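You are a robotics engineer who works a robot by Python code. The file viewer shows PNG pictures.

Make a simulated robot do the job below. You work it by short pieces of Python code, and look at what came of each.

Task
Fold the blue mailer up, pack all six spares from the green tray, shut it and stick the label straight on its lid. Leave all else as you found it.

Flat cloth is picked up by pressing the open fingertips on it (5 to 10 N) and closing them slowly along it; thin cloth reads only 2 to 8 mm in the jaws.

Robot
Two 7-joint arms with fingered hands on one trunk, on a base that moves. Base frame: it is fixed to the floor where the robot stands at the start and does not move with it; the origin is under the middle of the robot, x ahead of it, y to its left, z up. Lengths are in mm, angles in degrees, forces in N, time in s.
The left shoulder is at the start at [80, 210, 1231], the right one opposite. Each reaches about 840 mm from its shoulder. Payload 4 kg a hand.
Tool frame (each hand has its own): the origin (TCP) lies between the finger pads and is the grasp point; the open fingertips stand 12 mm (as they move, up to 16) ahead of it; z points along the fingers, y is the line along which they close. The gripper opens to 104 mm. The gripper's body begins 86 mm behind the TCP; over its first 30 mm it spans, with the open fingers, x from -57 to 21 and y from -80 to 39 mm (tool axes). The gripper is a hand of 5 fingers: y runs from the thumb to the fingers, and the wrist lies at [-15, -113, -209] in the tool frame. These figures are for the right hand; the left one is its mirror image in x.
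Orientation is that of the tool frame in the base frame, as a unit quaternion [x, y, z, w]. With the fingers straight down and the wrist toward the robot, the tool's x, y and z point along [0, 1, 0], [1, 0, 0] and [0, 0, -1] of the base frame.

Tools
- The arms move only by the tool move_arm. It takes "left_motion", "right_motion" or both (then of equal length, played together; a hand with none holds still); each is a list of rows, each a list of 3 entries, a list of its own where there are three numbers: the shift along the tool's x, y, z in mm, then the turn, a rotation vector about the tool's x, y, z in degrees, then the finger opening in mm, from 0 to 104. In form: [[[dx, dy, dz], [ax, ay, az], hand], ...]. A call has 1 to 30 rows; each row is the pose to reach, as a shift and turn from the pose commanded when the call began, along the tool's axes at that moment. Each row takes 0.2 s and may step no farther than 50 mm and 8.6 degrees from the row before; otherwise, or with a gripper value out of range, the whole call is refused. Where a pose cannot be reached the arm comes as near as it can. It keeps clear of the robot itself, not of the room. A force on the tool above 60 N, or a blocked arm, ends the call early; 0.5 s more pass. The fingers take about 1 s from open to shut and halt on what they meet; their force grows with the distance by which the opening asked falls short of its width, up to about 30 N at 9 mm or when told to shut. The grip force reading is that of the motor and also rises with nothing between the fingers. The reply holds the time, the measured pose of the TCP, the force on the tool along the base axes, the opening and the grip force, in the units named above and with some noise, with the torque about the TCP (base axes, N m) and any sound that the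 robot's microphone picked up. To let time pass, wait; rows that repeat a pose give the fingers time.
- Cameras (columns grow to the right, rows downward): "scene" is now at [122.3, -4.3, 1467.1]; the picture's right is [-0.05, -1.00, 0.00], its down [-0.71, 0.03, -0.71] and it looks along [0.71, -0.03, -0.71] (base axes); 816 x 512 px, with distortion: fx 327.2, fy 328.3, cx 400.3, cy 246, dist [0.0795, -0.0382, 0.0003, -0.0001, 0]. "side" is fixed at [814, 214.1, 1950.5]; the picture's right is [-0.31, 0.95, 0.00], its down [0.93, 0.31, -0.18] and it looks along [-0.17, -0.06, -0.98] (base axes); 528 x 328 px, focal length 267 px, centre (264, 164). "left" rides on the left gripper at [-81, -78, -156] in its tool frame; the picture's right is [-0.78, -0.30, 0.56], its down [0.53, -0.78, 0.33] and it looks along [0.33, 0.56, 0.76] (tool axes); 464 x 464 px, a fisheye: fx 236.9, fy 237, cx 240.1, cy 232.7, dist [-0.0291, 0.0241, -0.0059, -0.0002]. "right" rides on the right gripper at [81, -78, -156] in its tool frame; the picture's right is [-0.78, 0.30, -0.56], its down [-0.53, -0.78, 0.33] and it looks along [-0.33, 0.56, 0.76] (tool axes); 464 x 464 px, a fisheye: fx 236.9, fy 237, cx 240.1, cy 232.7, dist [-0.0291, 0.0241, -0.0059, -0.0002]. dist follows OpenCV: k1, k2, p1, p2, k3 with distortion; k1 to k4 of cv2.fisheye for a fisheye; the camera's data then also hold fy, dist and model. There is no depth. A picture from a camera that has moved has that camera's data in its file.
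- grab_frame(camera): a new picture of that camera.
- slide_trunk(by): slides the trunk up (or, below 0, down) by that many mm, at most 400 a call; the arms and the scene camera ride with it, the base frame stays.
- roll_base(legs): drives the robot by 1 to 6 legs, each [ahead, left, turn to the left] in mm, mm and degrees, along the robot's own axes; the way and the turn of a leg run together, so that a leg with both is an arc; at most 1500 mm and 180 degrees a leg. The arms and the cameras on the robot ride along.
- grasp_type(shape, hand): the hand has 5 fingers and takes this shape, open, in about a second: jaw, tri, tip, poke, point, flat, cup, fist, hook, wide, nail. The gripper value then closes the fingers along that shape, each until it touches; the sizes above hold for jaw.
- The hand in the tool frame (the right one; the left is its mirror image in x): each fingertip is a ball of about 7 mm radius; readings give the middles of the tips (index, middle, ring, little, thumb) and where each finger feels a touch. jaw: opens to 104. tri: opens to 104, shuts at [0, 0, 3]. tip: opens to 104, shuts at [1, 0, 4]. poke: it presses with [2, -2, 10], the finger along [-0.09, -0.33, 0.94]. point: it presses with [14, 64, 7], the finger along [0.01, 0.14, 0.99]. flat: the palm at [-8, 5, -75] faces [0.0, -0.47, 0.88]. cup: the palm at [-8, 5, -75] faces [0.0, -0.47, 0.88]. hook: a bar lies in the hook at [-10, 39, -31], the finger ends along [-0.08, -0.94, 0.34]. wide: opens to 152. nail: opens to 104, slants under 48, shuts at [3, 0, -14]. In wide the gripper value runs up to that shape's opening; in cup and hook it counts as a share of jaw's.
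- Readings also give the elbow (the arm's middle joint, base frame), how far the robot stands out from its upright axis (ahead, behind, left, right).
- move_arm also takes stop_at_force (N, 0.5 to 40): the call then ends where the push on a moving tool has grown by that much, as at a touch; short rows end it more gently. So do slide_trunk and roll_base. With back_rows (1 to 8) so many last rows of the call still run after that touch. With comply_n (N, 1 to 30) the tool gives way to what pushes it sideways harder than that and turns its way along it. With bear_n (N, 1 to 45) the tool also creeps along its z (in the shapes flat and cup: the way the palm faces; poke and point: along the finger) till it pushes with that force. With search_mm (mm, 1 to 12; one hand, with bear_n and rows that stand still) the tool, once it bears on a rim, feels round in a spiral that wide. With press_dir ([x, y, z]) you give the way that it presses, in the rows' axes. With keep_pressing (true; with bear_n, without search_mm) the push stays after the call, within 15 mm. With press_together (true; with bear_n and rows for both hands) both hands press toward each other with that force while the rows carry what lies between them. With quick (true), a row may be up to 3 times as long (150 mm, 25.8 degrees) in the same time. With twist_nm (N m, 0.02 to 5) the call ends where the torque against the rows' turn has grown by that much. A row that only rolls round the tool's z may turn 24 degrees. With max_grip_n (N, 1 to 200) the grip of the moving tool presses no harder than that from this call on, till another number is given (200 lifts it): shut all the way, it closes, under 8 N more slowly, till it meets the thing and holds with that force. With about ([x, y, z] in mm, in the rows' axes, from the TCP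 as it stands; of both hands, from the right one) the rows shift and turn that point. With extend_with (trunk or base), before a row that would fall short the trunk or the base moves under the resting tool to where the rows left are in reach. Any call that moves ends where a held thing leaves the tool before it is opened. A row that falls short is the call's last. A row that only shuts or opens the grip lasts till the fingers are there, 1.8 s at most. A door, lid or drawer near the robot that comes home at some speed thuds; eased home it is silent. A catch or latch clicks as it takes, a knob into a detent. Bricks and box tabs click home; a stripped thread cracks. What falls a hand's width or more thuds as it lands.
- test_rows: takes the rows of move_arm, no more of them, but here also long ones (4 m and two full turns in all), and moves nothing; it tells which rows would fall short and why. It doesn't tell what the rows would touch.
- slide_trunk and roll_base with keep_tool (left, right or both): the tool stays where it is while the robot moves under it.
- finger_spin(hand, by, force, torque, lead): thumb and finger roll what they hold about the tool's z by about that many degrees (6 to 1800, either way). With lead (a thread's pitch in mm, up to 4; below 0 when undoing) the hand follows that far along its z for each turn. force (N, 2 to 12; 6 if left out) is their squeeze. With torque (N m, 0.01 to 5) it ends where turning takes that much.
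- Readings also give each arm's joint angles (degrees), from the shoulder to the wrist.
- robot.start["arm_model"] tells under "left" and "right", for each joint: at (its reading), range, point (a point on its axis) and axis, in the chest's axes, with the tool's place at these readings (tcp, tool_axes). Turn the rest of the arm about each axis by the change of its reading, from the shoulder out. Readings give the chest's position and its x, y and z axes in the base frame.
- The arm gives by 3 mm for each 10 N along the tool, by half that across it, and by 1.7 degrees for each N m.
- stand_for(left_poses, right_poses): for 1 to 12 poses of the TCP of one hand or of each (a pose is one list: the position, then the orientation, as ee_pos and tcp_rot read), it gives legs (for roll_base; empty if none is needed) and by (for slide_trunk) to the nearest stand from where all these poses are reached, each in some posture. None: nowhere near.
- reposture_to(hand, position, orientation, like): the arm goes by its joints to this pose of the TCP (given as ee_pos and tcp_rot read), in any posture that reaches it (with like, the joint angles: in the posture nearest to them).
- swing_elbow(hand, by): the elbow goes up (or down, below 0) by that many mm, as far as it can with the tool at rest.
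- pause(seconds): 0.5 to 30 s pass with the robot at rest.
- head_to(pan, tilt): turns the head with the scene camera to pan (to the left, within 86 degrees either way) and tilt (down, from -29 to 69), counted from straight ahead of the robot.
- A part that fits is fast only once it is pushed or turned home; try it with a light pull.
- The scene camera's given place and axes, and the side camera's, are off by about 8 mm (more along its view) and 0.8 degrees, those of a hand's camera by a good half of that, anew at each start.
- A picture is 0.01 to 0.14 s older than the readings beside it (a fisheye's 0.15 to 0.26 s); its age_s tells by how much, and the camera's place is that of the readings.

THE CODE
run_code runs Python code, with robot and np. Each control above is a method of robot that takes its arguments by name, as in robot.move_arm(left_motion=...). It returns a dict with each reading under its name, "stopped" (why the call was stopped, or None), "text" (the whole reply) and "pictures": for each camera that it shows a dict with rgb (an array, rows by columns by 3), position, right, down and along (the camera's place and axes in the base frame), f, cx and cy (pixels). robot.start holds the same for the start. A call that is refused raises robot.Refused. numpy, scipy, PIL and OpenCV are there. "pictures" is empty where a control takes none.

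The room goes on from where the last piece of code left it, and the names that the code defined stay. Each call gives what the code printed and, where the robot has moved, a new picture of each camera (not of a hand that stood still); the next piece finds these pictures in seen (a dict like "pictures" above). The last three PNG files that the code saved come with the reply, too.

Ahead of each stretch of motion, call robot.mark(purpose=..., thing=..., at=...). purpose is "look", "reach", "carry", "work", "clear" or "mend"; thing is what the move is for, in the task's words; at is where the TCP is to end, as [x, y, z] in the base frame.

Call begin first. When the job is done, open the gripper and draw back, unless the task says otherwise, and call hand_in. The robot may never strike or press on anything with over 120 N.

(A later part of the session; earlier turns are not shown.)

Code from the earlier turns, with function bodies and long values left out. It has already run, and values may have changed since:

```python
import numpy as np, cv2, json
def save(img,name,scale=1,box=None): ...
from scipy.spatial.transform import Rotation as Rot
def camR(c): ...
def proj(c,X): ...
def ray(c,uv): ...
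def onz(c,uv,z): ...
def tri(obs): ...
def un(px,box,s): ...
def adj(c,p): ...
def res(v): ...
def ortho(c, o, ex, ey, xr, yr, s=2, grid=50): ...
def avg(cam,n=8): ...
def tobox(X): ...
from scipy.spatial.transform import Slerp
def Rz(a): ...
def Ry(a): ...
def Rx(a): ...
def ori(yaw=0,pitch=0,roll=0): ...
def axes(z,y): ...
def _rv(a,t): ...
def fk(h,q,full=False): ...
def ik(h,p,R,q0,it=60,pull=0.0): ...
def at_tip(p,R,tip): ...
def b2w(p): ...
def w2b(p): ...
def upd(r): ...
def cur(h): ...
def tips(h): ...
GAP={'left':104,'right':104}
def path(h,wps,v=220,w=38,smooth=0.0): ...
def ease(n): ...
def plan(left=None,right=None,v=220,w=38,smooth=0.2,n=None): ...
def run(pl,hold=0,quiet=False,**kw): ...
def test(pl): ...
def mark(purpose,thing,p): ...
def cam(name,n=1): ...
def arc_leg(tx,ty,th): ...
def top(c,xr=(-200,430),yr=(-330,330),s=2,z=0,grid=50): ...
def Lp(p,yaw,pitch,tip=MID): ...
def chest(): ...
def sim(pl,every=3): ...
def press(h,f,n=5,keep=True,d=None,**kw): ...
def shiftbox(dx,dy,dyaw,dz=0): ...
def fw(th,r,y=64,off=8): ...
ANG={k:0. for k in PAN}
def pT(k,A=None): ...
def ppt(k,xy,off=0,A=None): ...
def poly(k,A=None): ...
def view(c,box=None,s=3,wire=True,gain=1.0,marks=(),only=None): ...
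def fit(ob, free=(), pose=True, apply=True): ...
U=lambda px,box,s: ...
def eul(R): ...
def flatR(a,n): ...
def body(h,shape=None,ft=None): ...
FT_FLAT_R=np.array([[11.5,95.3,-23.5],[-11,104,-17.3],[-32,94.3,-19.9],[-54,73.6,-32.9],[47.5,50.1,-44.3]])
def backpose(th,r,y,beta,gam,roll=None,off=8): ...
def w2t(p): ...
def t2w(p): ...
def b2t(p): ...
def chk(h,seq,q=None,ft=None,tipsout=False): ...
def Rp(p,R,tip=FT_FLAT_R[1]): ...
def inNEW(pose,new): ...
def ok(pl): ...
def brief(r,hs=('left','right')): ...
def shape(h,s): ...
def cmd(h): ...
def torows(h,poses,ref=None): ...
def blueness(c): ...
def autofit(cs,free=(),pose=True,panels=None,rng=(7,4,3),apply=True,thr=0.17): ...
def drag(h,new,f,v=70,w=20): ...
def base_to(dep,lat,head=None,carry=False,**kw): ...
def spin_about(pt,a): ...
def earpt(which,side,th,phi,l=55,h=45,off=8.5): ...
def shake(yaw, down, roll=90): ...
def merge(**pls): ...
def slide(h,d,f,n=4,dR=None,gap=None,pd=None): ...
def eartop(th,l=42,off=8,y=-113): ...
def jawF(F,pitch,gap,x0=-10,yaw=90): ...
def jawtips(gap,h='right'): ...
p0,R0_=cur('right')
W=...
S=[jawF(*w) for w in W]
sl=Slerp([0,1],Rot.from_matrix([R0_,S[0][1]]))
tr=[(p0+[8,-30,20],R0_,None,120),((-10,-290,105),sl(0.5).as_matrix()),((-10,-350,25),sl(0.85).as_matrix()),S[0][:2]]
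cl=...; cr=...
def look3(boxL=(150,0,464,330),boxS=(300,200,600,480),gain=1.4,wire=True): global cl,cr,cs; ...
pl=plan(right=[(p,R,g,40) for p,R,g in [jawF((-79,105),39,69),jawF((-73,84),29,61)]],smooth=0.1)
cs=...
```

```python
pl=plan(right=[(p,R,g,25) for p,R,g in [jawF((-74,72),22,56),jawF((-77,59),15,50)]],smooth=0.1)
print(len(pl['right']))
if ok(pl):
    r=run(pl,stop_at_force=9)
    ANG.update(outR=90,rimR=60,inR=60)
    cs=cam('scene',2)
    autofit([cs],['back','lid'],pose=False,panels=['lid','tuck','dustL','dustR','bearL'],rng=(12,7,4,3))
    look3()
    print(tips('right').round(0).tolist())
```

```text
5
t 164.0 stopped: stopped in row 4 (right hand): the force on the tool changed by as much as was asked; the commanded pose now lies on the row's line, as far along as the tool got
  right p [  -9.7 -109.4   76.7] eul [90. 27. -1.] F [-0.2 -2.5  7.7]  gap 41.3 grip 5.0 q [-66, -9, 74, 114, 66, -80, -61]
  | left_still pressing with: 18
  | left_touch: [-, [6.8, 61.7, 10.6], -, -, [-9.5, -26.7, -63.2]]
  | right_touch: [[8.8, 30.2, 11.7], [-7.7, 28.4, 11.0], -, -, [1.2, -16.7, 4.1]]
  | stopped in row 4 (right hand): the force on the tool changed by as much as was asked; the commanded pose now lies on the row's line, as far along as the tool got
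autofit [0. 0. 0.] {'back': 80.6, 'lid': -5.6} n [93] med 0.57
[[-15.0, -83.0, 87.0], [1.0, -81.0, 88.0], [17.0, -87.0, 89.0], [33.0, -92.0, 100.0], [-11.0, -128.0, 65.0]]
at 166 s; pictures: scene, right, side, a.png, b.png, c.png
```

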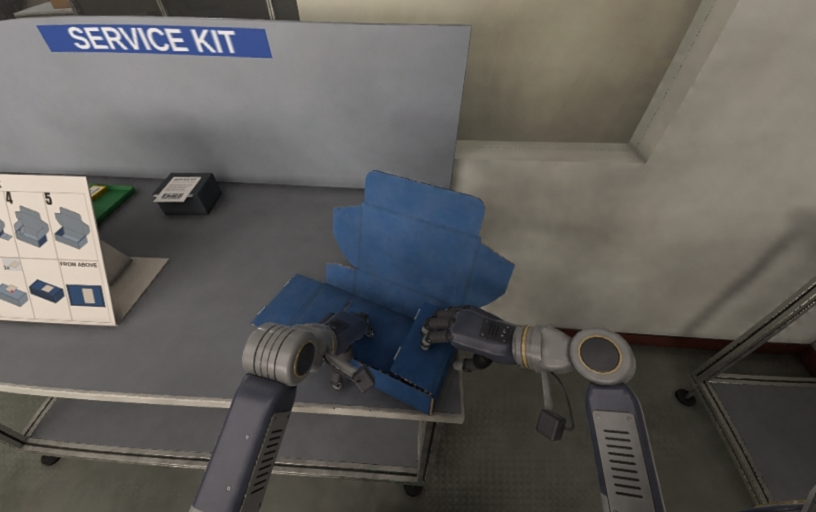

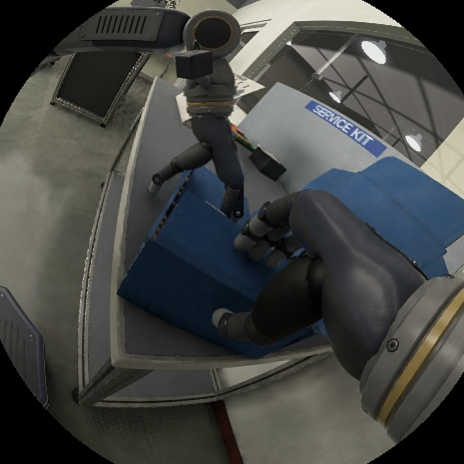

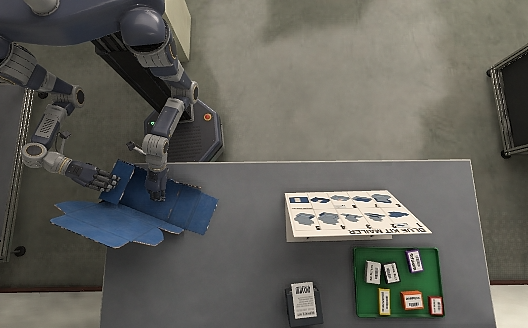

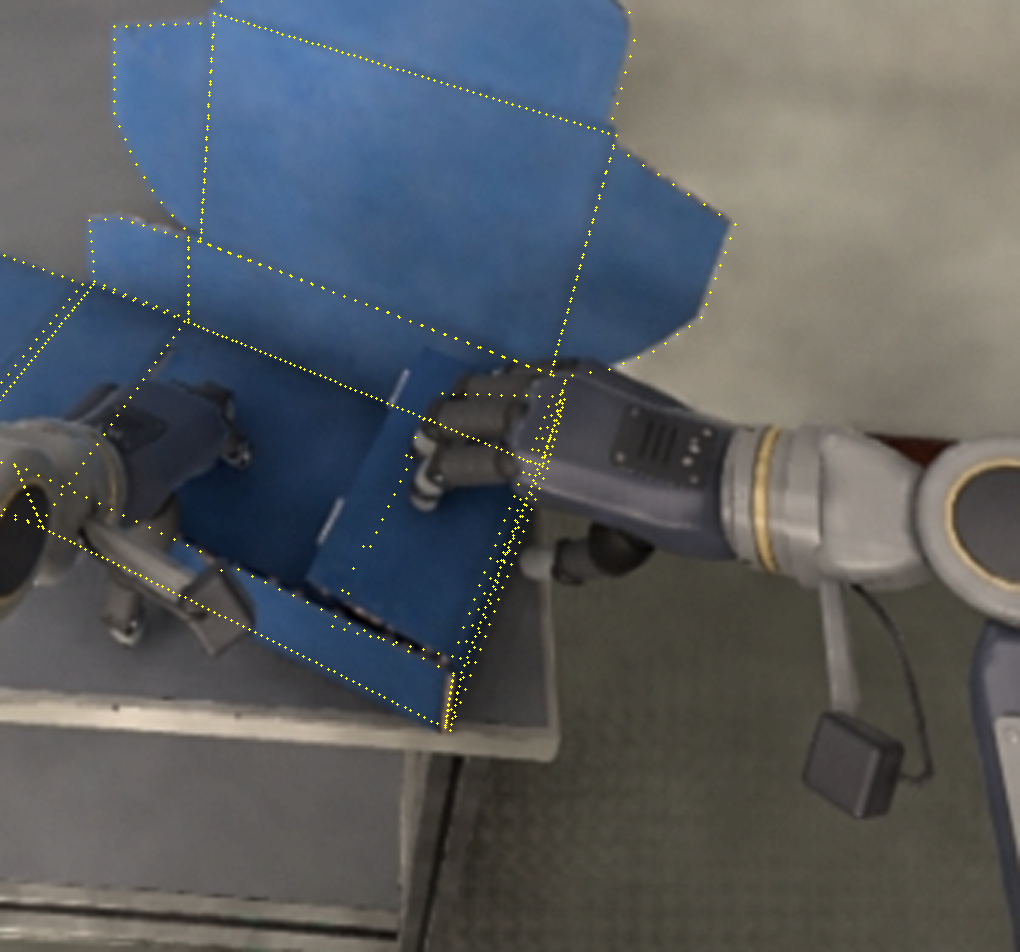

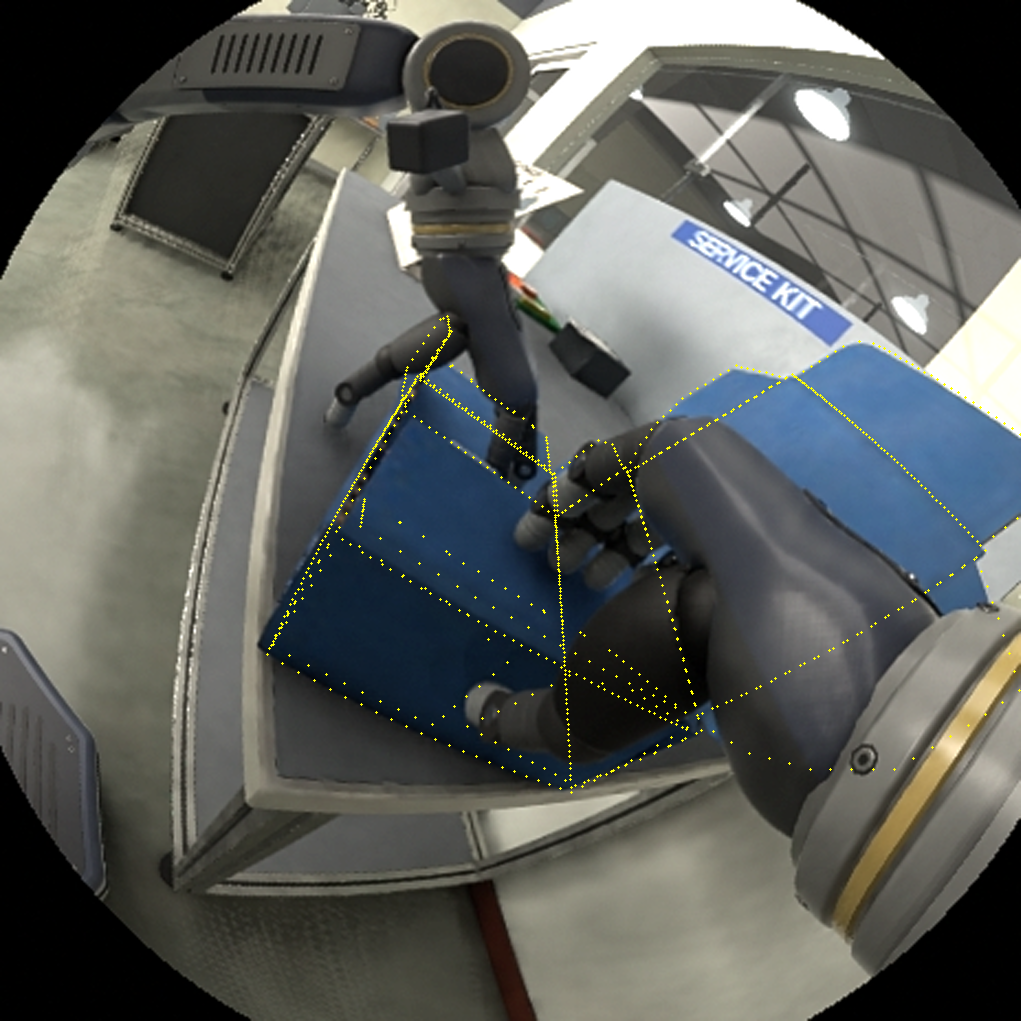

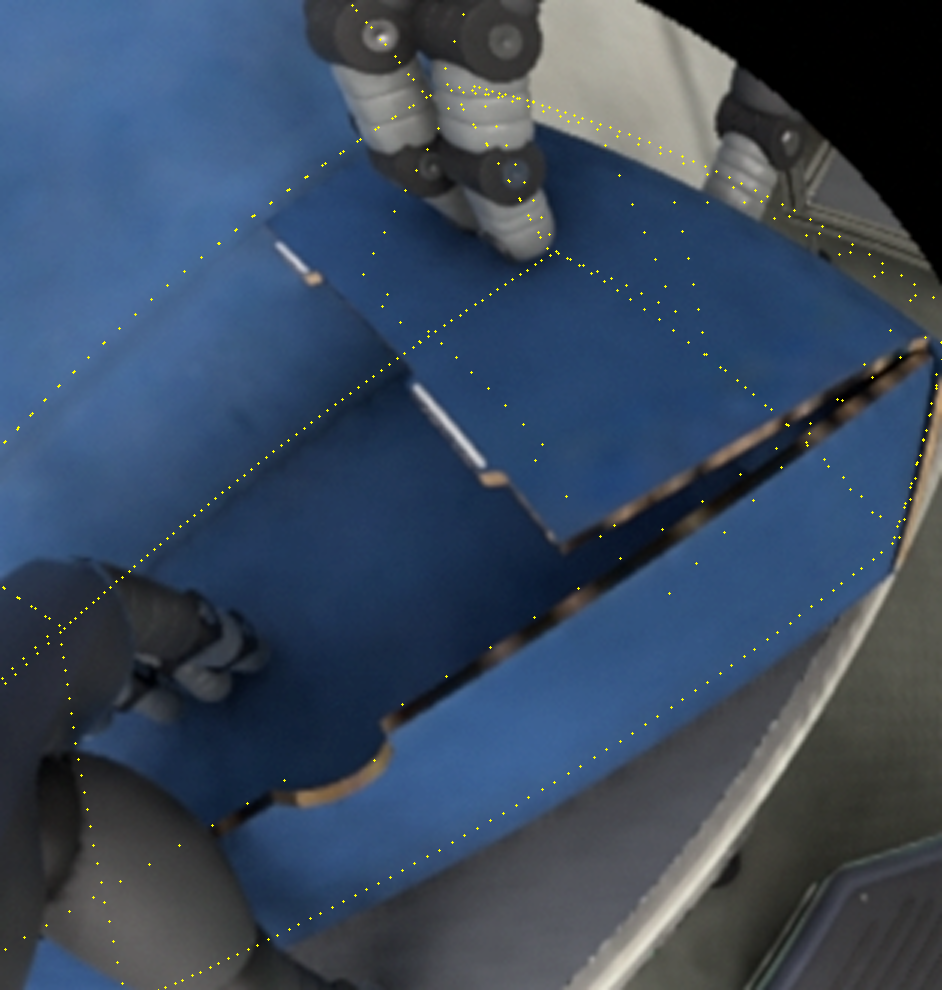

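```python
def earpinch(th,l=30,h=52,t=42,back=0,yawx=0):
    a=np.radians(th); u=np.array([np.cos(a),0,np.sin(a)]); no=np.array([np.sin(a),0,-np.cos(a)])
    z=-(np.cos(np.radians(t))*np.array([0,1.,0])+np.sin(np.radians(t))*u); R=Rz(yawx)@axes(z,no)
    return np.array([81,125+l,0])+h*u+1.0*no-back*R[:,2],R
pA,RA=earpinch(81)
pl0,Rl0=cur('left'); sl=Slerp([0,1],Rot.from_matrix([Rl0,RA]))
seqL=[(pl0+[-6,5,45],Rl0,104),(np.array([-55,90,105.]),sl(.15).as_matrix(),90),(np.array([0,200,125.]),sl(.6).as_matrix(),70),(earpinch(81,back=85)[0]+[-15,12,0],RA,60),(earpinch(81,back=55)[0],RA,60),(pA,RA,50),(*earpinch(89),0)]
q=chk('left',seqL,ft=jawtips(60,'left'),tipsout=True)
```

```text
0 [-3, 8, -12, 117, 8, -87, -9] err 0 0 elb [-409.   22.   78.] wr [-177.   66.  264.] low 44 thumb
    tips [[-24.0, 50.0, 53.0], [-25.0, 67.0, 53.0], [-24.0, 83.0, 57.0], [-25.0, 98.0, 73.0], [-99.0, 55.0, 53.0]]
1 [6, 20, -10, 114, 21, -100, -9] err 0 0 elb [-357.   60.   90.] wr [-166.  127.  313.] low 91 middle
    tips [[-18.0, 84.0, 102.0], [-18.0, 101.0, 99.0], [-18.0, 118.0, 101.0], [-18.0, 135.0, 116.0], [-93.0, 89.0, 103.0]]
2 [25, 45, -16, 75, 51, -99, -10] err 0 0 elb [-311.  170.  152.] wr [-99. 311. 312.] low 100 ring
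    tips [[37.0, 194.0, 121.0], [36.0, 209.0, 113.0], [36.0, 225.0, 108.0], [35.0, 246.0, 115.0], [-38.0, 198.0, 126.0]]
3 [19, 68, -22, 20, 72, -87, -22] err 0 0 elb [-245.  211.  249.] wr [ -8. 396. 252.] low 73 little
    tips [[121.0, 224.0, 104.0], [119.0, 235.0, 91.0], [118.0, 249.0, 81.0], [117.0, 271.0, 81.0], [46.0, 228.0, 112.0]]
4 [18, 63, -26, 26, 74, -83, -18] err 0 0 elb [-249.  200.  228.] wr [  4. 361. 233.] low 53 little
    tips [[133.0, 189.0, 84.0], [131.0, 200.0, 71.0], [130.0, 214.0, 61.0], [129.0, 236.0, 61.0], [58.0, 194.0, 92.0]]
5 [18, 55, -30, 36, 76, -79, -15] err 0 0 elb [-270.  185.  191.] wr [ -2. 321. 196.] low 17 little
    tips [[127.0, 148.0, 48.0], [125.0, 159.0, 35.0], [124.0, 173.0, 25.0], [124.0, 195.0, 25.0], [52.0, 153.0, 56.0]]
6 [23, 49, -32, 44, 80, -76, -20] err 0 0 elb [-295.  183.  171.] wr [-28. 321. 183.] low 22 little
    tips [[120.0, 148.0, 53.0], [120.0, 159.0, 40.0], [121.0, 173.0, 31.0], [120.0, 195.0, 30.0], [45.0, 153.0, 51.0]]
at 166 s; pictures: none, as the robot has not moved
```

```python
mark('work','right side wall of the mailer',cur('right')[0]+[0,3,-1.5])
pc,Rc=cmd('right'); GAP['right']=41
r=run({'right':[(pc+[0,1.5,-1],Rc,41),(pc+[0,3,-2],Rc,41)]},hold=2)
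print(tips('right').round(0).tolist())
```

```text
t 167.1 stopped: None
  right p [  -9.5 -108.4   76.8] eul [90. 27. -1.] F [ 0.9 -3.2 11.1] ('meanF', array([ 0.1, -3.3, 10.2])) gap 40.0 grip 2.8 q [-66, -8, 74, 114, 66, -80, -61]
  | left_still pressing with: 18
  | left_touch: [-, [6.9, 61.4, 10.3], -, -, [-8.8, -26.8, -63.0]]
  | right_touch: [[8.7, 28.5, 12.0], [-7.5, 28.2, 11.1], -, -, [-0.7, -19.3, 5.7]]
[[-15.0, -81.0, 87.0], [1.0, -81.0, 87.0], [18.0, -88.0, 87.0], [33.0, -91.0, 100.0], [-10.0, -130.0, 63.0]]
at 167 s; pictures: scene, right, side
```

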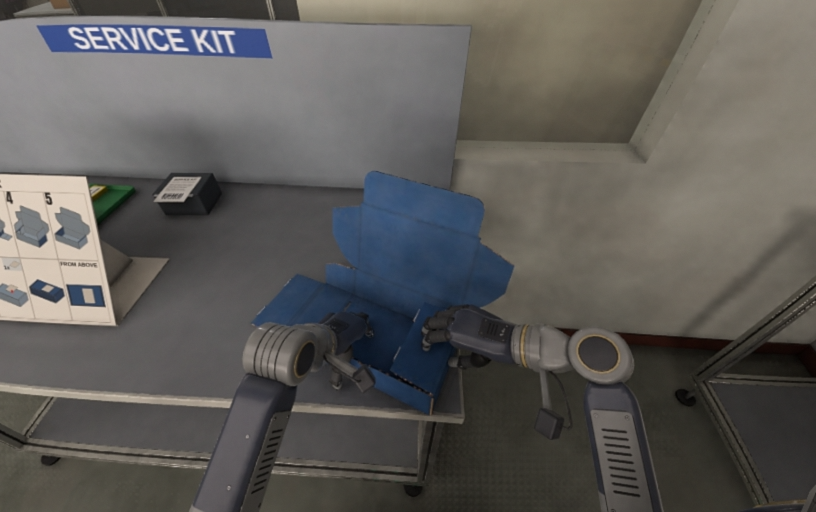

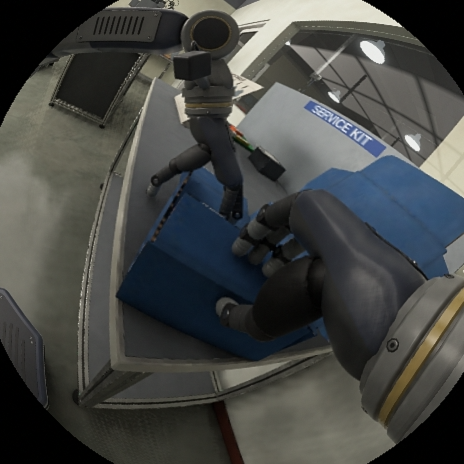

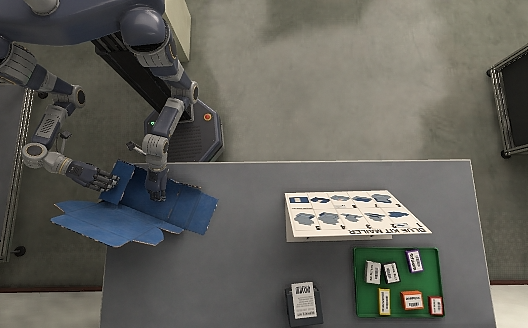

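```python
def ep(th,back=0): 
    p,R=earpinch(th,back=back,yawx=10); return p+[-4,0,0],R
pA,RA=ep(81); sl=Slerp([0,1],Rot.from_matrix([Rl0,RA]))
seqL=[(pl0+[-6,3,45],Rl0,104,140),(np.array([-55,85,105.]),sl(.15).as_matrix(),90),(np.array([0,180,120.]),sl(.65).as_matrix(),70),(ep(81,68)[0]+[-12,5,0],RA,60),(ep(81,55)[0],RA,60,100),(pA,RA,50,90)]
pl=plan(left=seqL,smooth=0.15); print(len(pl['left']))
for p,R,g in pl['left'][-10:]: print((p+jawtips(g,'left')@R.T).round(0)[[0,1,2,4]].tolist())
if ok(pl):
    mark('reach','left back ear of the mailer',pA)
    r=run(pl,hold=1); brief(r,('right',))
    ANG.update(outR=91,rimR=45,inR=47)
    cs=cam('scene',2)
    autofit([cs],['back','lid'],pose=False,panels=['lid','tuck','dustR'],rng=(7,4,3))
    look3(boxL=None,boxS=(240,160,540,440))
    print(tips('left').round(0).tolist())
```

```text
15
[[25.0, 141.0, 111.0], [23.0, 157.0, 104.0], [22.0, 174.0, 102.0], [-68.0, 138.0, 114.0]]
[[39.0, 167.0, 114.0], [36.0, 182.0, 105.0], [35.0, 198.0, 101.0], [-48.0, 162.0, 118.0]]
[[60.0, 187.0, 110.0], [57.0, 200.0, 100.0], [55.0, 216.0, 94.0], [-23.0, 180.0, 116.0]]
[[86.0, 200.0, 101.0], [83.0, 212.0, 89.0], [80.0, 226.0, 81.0], [8.0, 192.0, 108.0]]
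[[108.0, 205.0, 92.0], [104.0, 215.0, 79.0], [101.0, 229.0, 70.0], [34.0, 197.0, 100.0]]
[[120.0, 196.0, 83.0], [116.0, 207.0, 70.0], [113.0, 220.0, 61.0], [45.0, 188.0, 91.0]]
[[121.0, 183.0, 73.0], [117.0, 194.0, 60.0], [114.0, 207.0, 50.0], [50.0, 175.0, 80.0]]
[[120.0, 170.0, 62.0], [116.0, 181.0, 49.0], [113.0, 194.0, 40.0], [52.0, 163.0, 69.0]]
[[119.0, 160.0, 53.0], [115.0, 170.0, 40.0], [112.0, 184.0, 31.0], [53.0, 153.0, 60.0]]
[[119.0, 154.0, 48.0], [115.0, 165.0, 35.0], [112.0, 178.0, 26.0], [54.0, 147.0, 55.0]]
t 172.8 stopped: None
  left p [ 83.4 152.5  42. ] eul [ 10. -10. -48.] F [-0.3 -0.2  0.9]  gap 49.9 grip 0.1 q [4, 43, 10, 52, 43, -85, -9]
  | right_touch: [[10.0, 28.5, 11.8], [-9.5, 27.4, 10.9], -, -, [-0.7, -21.4, 6.1]]
t 172.8 stopped: None
  right p [  -9.3 -107.    77.4] eul [90. 27. -1.] F [-1.5 -3.7 10.7]  gap 41.6 grip 1.3 q [-66, -8, 74, 114, 66, -80, -61]
  | right_touch: [[10.0, 28.5, 11.8], [-9.5, 27.4, 10.9], -, -, [-0.7, -21.4, 6.1]]
autofit [0. 0. 0.] {'back': 77.3, 'lid': 0.0} n [61] med 0.72
[[116.0, 151.0, 38.0], [112.0, 162.0, 25.0], [108.0, 176.0, 17.0], [107.0, 195.0, 13.0], [52.0, 145.0, 45.0]]
at 173 s; pictures: scene, left, side, a.png, b.png, c.png
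```

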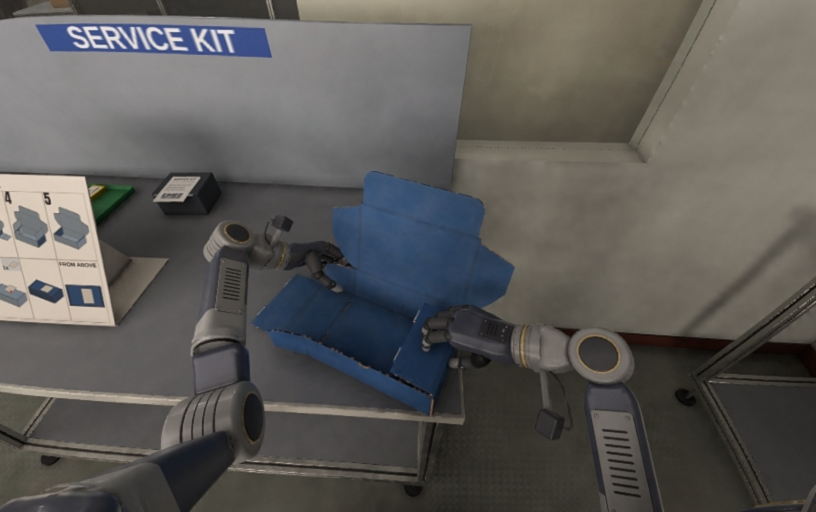

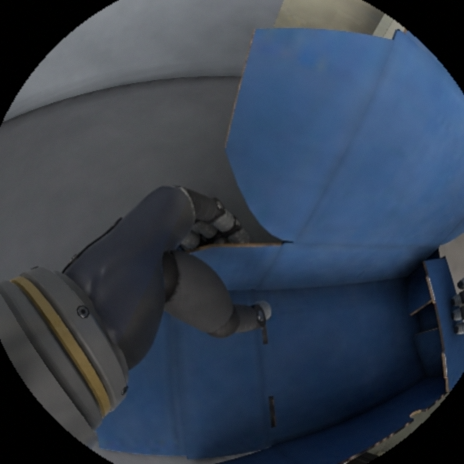

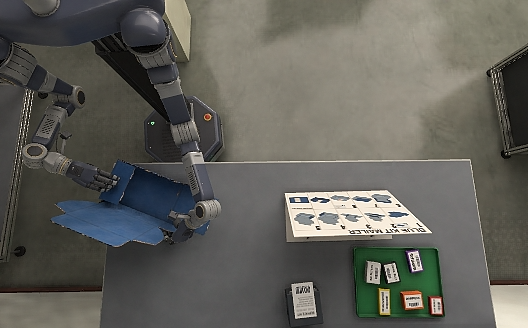

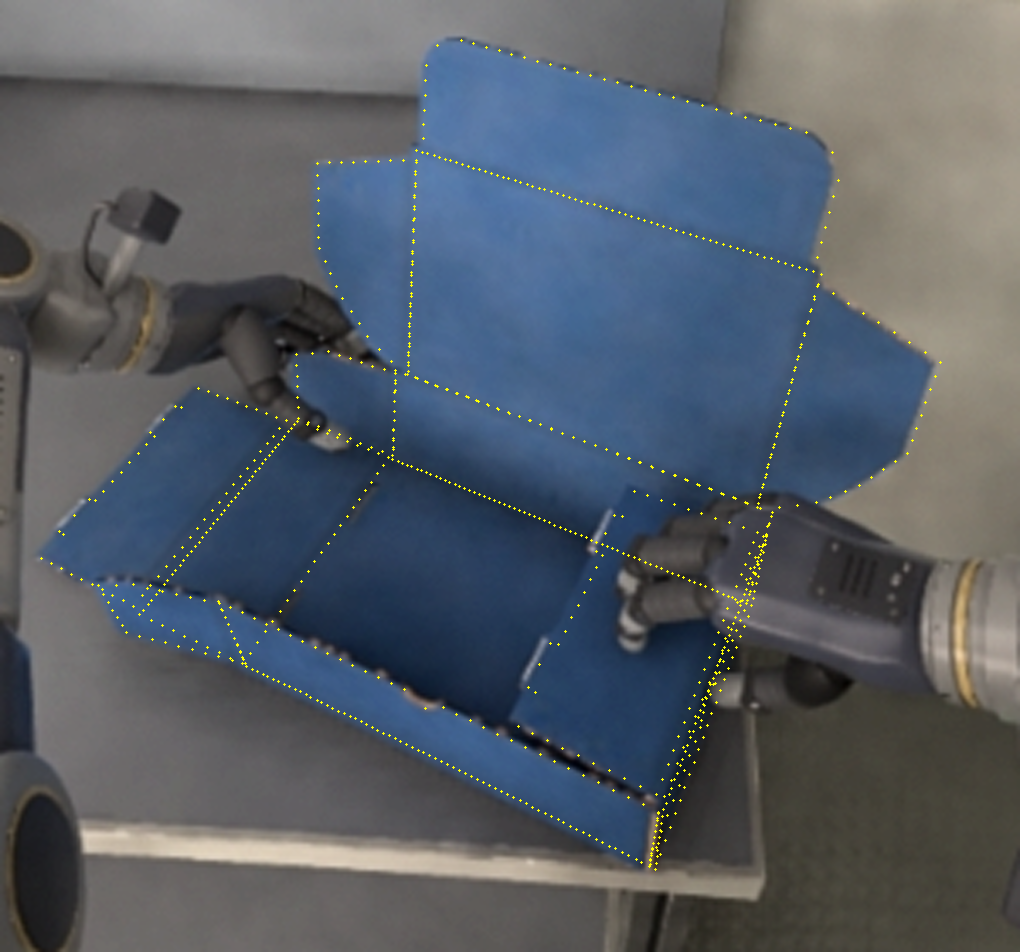

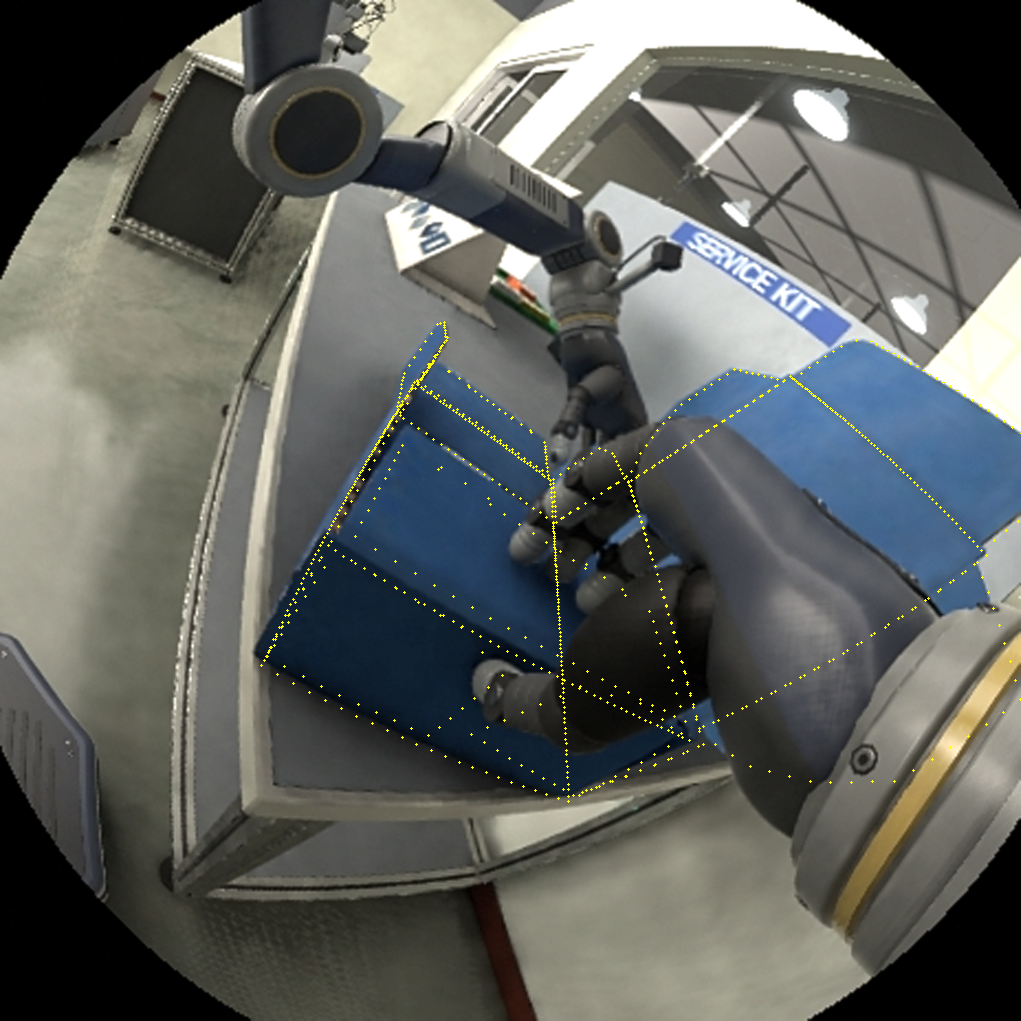

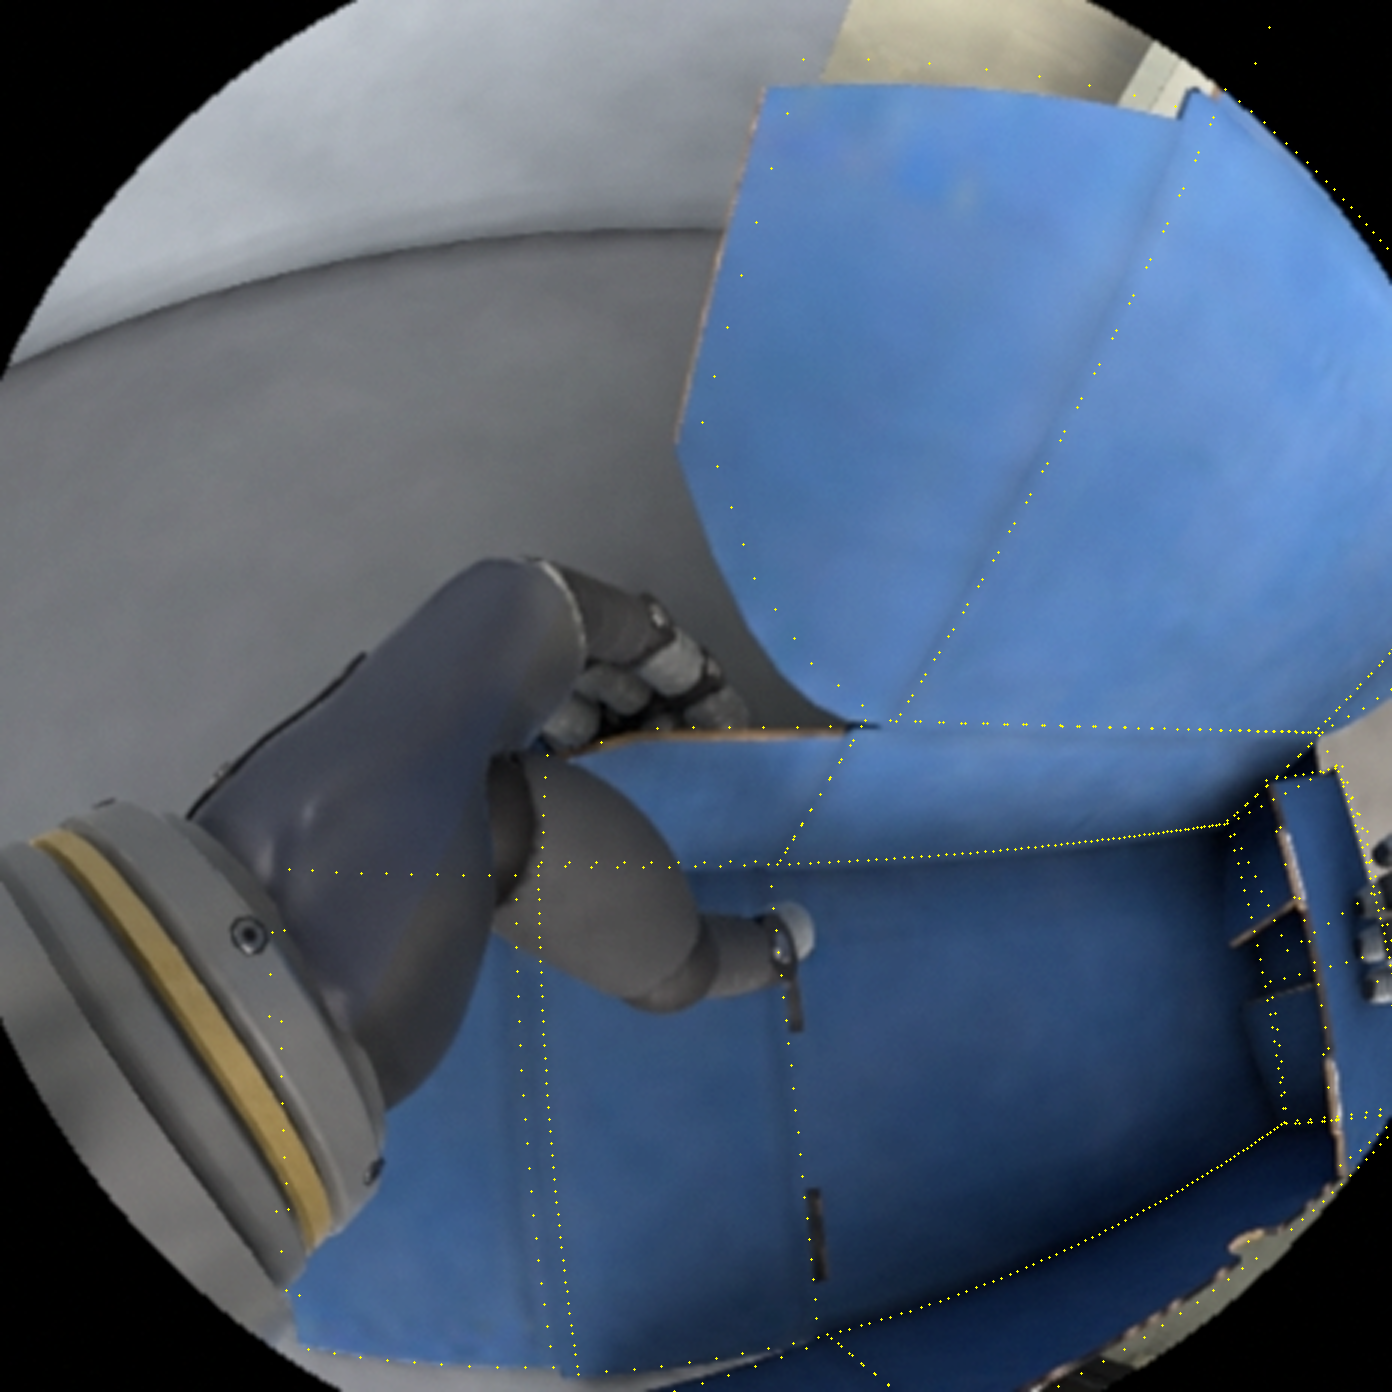

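```python
pA,RA=ep(80)
mark('work','back wall of the mailer',ep(91)[0])
pc,Rc=cmd('left')
r=run({'left':[((pc+pA)/2,RA,35),(pA,RA,18),(pA,RA,0)]},hold=1,max_grip_n=25)
print(tips('left').round(0).tolist())
r=press('left',12,n=3,d=(0,0,-1))
r=slide('left',(-12,0,0),12,n=4,dR=(0,-9,0),pd=(0,0,-1)); brief(r,('right',))
ANG['back']=88; cs=cam('scene',2); cl=cam('left',2)
autofit([cs],['back','lid'],pose=True,panels=['lid','tuck','dustR','dustL','outL','inL'],rng=(9,6,4,3))
look3(boxL=(200,150,464,464),boxS=(240,160,540,440))
```

```text
t 175.4 stopped: None
  left p [ 86.9 155.3  48.9] eul [ 10. -10. -48.] F [-2.1 -1.1  0.1] ('meanF', array([-1.4, -0.9,  0.3])) gap 1.2 grip 24.7 q [4, 44, 10, 52, 43, -86, -9]
  | left_touch: [[-7.3, 2.5, 2.8], [10.9, 1.1, 1.8], [26.7, 0.9, -0.1], [41.8, 1.8, -12.1], [-0.3, -0.9, 1.7]]
  | right_touch: [[9.5, 28.3, 11.7], [-8.9, 27.0, 10.9], -, -, [0.1, -21.4, 6.3]]
[[93.0, 149.0, 50.0], [90.0, 162.0, 38.0], [87.0, 173.0, 29.0], [83.0, 192.0, 25.0], [82.0, 153.0, 49.0]]
t 176.4 stopped: None
  left p [ 87.8 155.9  47. ] eul [ 10.  -9. -48.] F [-1.4 -2.4 10.3] ('meanF', array([-2. , -1.5,  8.4])) gap 1.2 grip 24.7 q [4, 44, 10, 51, 43, -85, -10]
  | left_still pressing with: 12
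  | left_touch: [[-4.9, 0.9, 2.9], [10.9, 1.3, 2.1], [26.4, 1.4, 0.2], [42.1, 0.5, -13.0], [-0.7, -2.3, 2.5]]
  | right_touch: [[9.6, 28.7, 11.9], [-9.2, 27.1, 10.6], -, -, [0.2, -21.9, 6.3]]
t 178.0 stopped: None
  left p [ 78.1 156.9  46.7] eul [ 10.  -0. -50.] F [ 2.1 -1.6 11.2] ('meanF', array([ 2.6, -1.6, 11.9])) gap 1.1 grip 24.5 q [5, 38, 14, 57, 50, -83, -17]
  | left_still pressing with: 12
  | left_touch: [[-6.9, 4.0, 4.5], [9.7, 1.9, 2.5], [26.8, 0.7, -0.4], [42.7, -1.8, -12.3], [-1.7, 0.1, 1.9]]
  | right_touch: [[6.1, 24.2, 8.6], [-9.0, 26.4, 12.3], [-30.9, 21.2, 7.4], -, [0.2, -20.8, 6.2]]
t 178.0 stopped: None
  right p [  -8.6 -106.2   71.5] eul [90. 26. -1.] F [-0.9 -0.9  3.4] ('meanF', array([-0.8, -0.4,  3.1])) gap 40.2 grip 0.6 q [-66, -8, 74, 114, 65, -80, -61]
  | left_still pressing with: 12
  | left_touch: [[-6.9, 4.0, 4.5], [9.7, 1.9, 2.5], [26.8, 0.7, -0.4], [42.7, -1.8, -12.3], [-1.7, 0.1, 1.9]]
  | right_touch: [[6.1, 24.2, 8.6], [-9.0, 26.4, 12.3], [-30.9, 21.2, 7.4], -, [0.2, -20.8, 6.2]]
autofit [-1.4  3.6 -0.2] {'back': 87.5, 'lid': -4.7} n [106] med 0.28
at 178 s; pictures: scene, right, left, side, a.png, b.png, c.png
```

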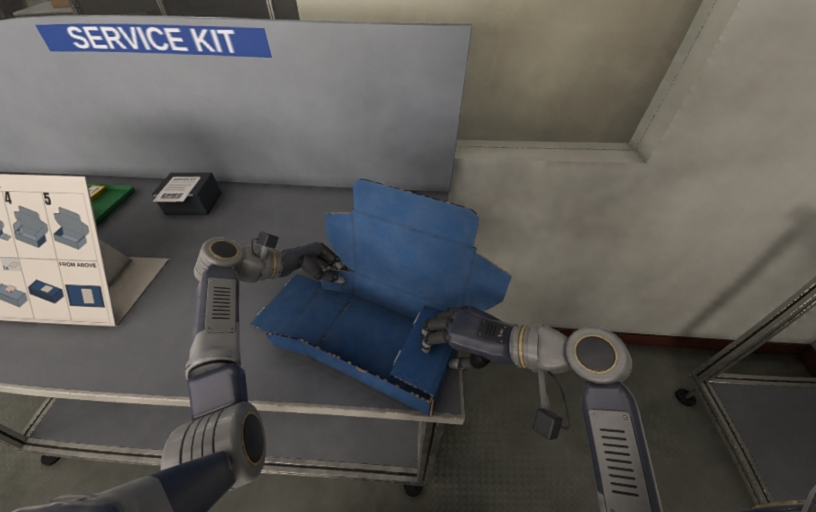

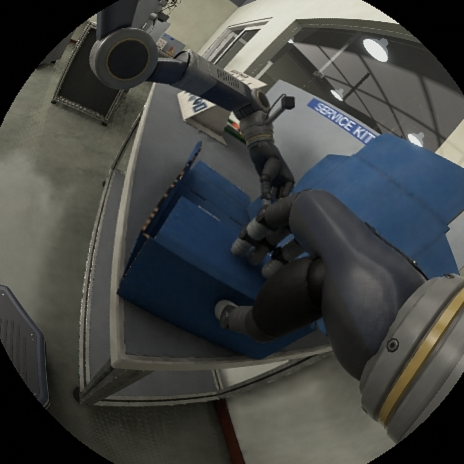

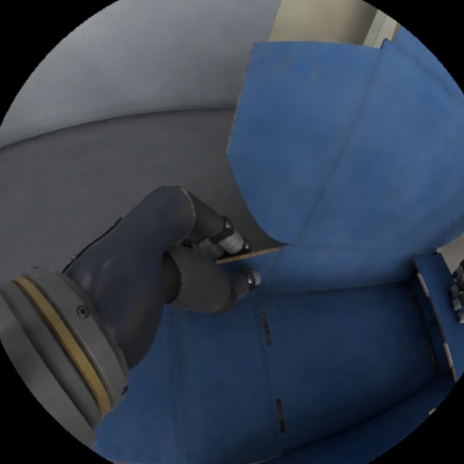

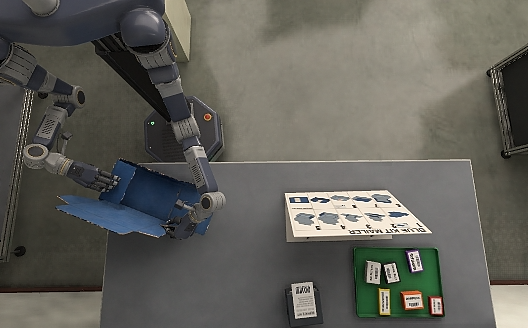

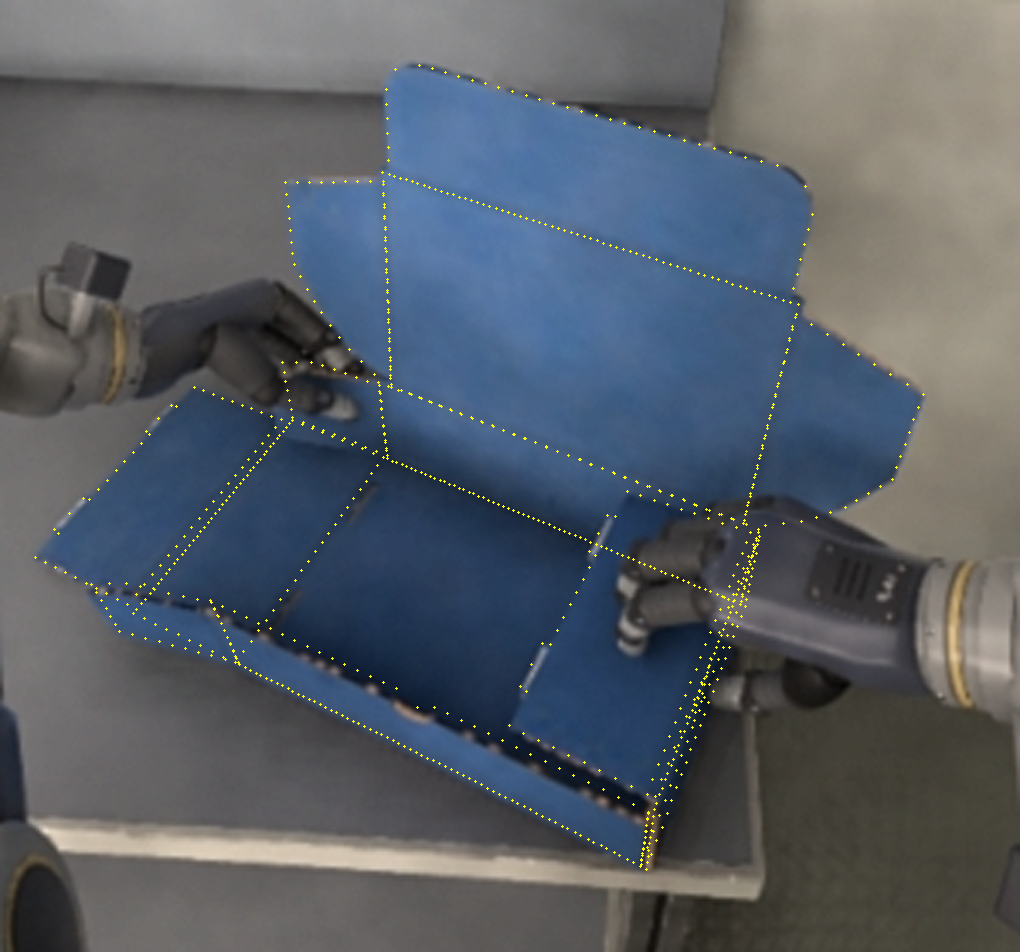

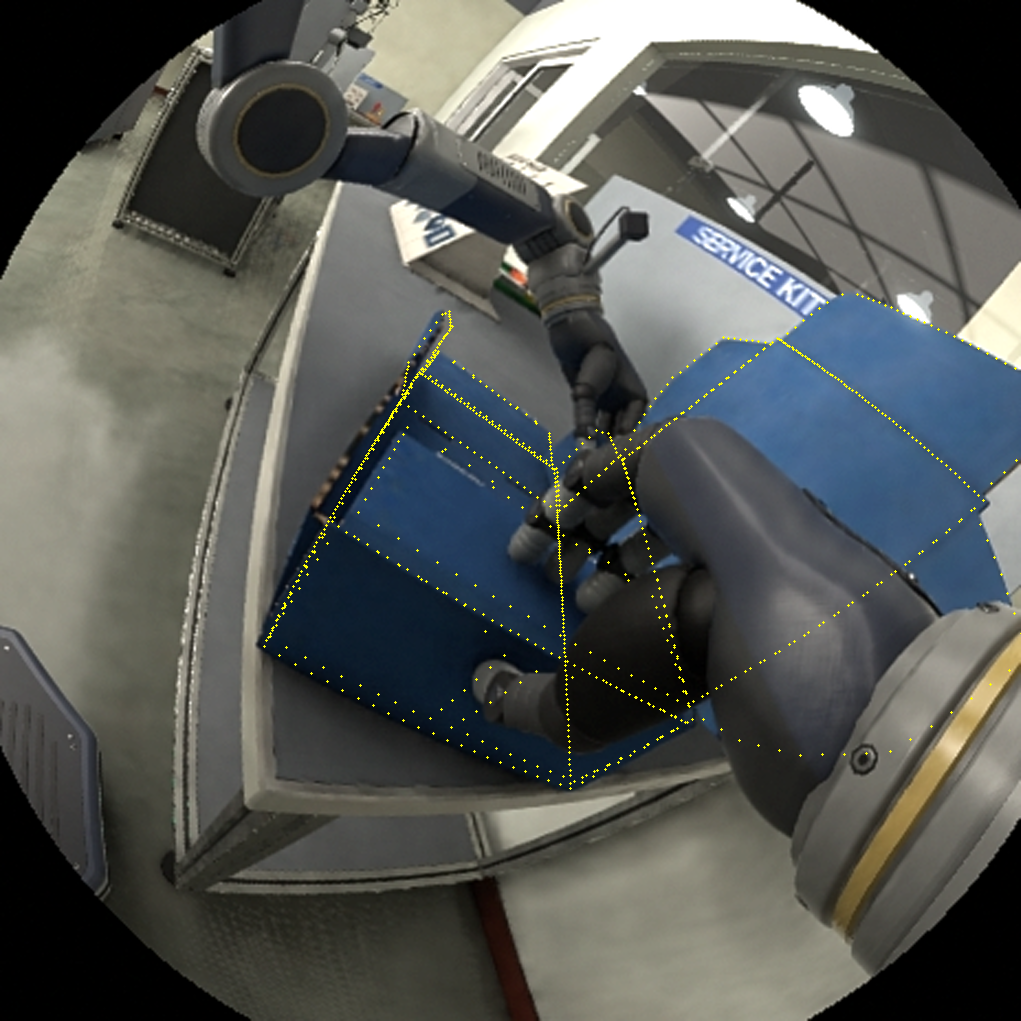

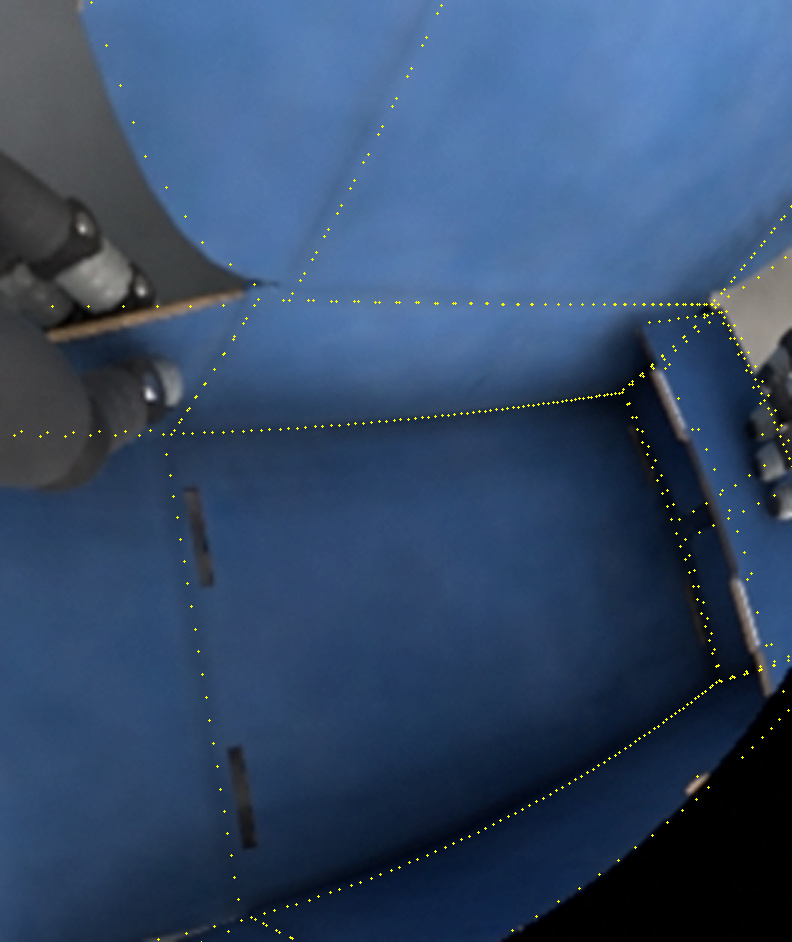

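```python
print(tips('right').round(0).tolist()); ANG['front']=82; ANG['bearL']=12
seq=[jawF((-78,64),17,43,x0=-9),jawF((-86,47),7,33,x0=-9)]
pl=plan(right=[(p,R,g,30) for p,R,g in seq],smooth=0.1); print(len(pl['right']))
if ok(pl):
    mark('work','right inner wall of the mailer',seq[-1][0])
    r=run(pl,stop_at_force=7)
    ANG.update(rimR=70,inR=70)
    look3(boxL=(300,190,464,420),boxS=(340,260,540,440))
    print(tips('right').round(0).tolist())
```

```text
[[-13.0, -84.0, 79.0], [5.0, -82.0, 81.0], [20.0, -90.0, 81.0], [36.0, -93.0, 93.0], [-6.0, -133.0, 56.0]]
6
t 179.7 stopped: None
  right p [  -8.4 -110.    51.3] eul [90.  7. -0.] F [0.3 0.  5.2]  gap 34.7 grip 4.6 q [-62, 14, 71, 114, 29, -102, -62]
  | left_still pressing with: 12
  | left_touch: [[-6.9, 3.2, 4.4], [9.8, 2.0, 2.6], [27.3, -0.3, 0.5], [42.3, -1.6, -11.8], [-1.7, 0.1, 1.3]]
  | right_touch: [[5.9, 20.2, 6.6], [-12.6, 21.2, 7.9], [-27.0, 17.8, 3.6], -, [0.2, -15.8, 3.0]]
[[-15.0, -86.0, 51.0], [2.0, -85.0, 52.0], [19.0, -88.0, 54.0], [34.0, -88.0, 66.0], [-9.0, -132.0, 45.0]]
at 180 s; pictures: scene, right, side, a.png, b.png, c.png
```

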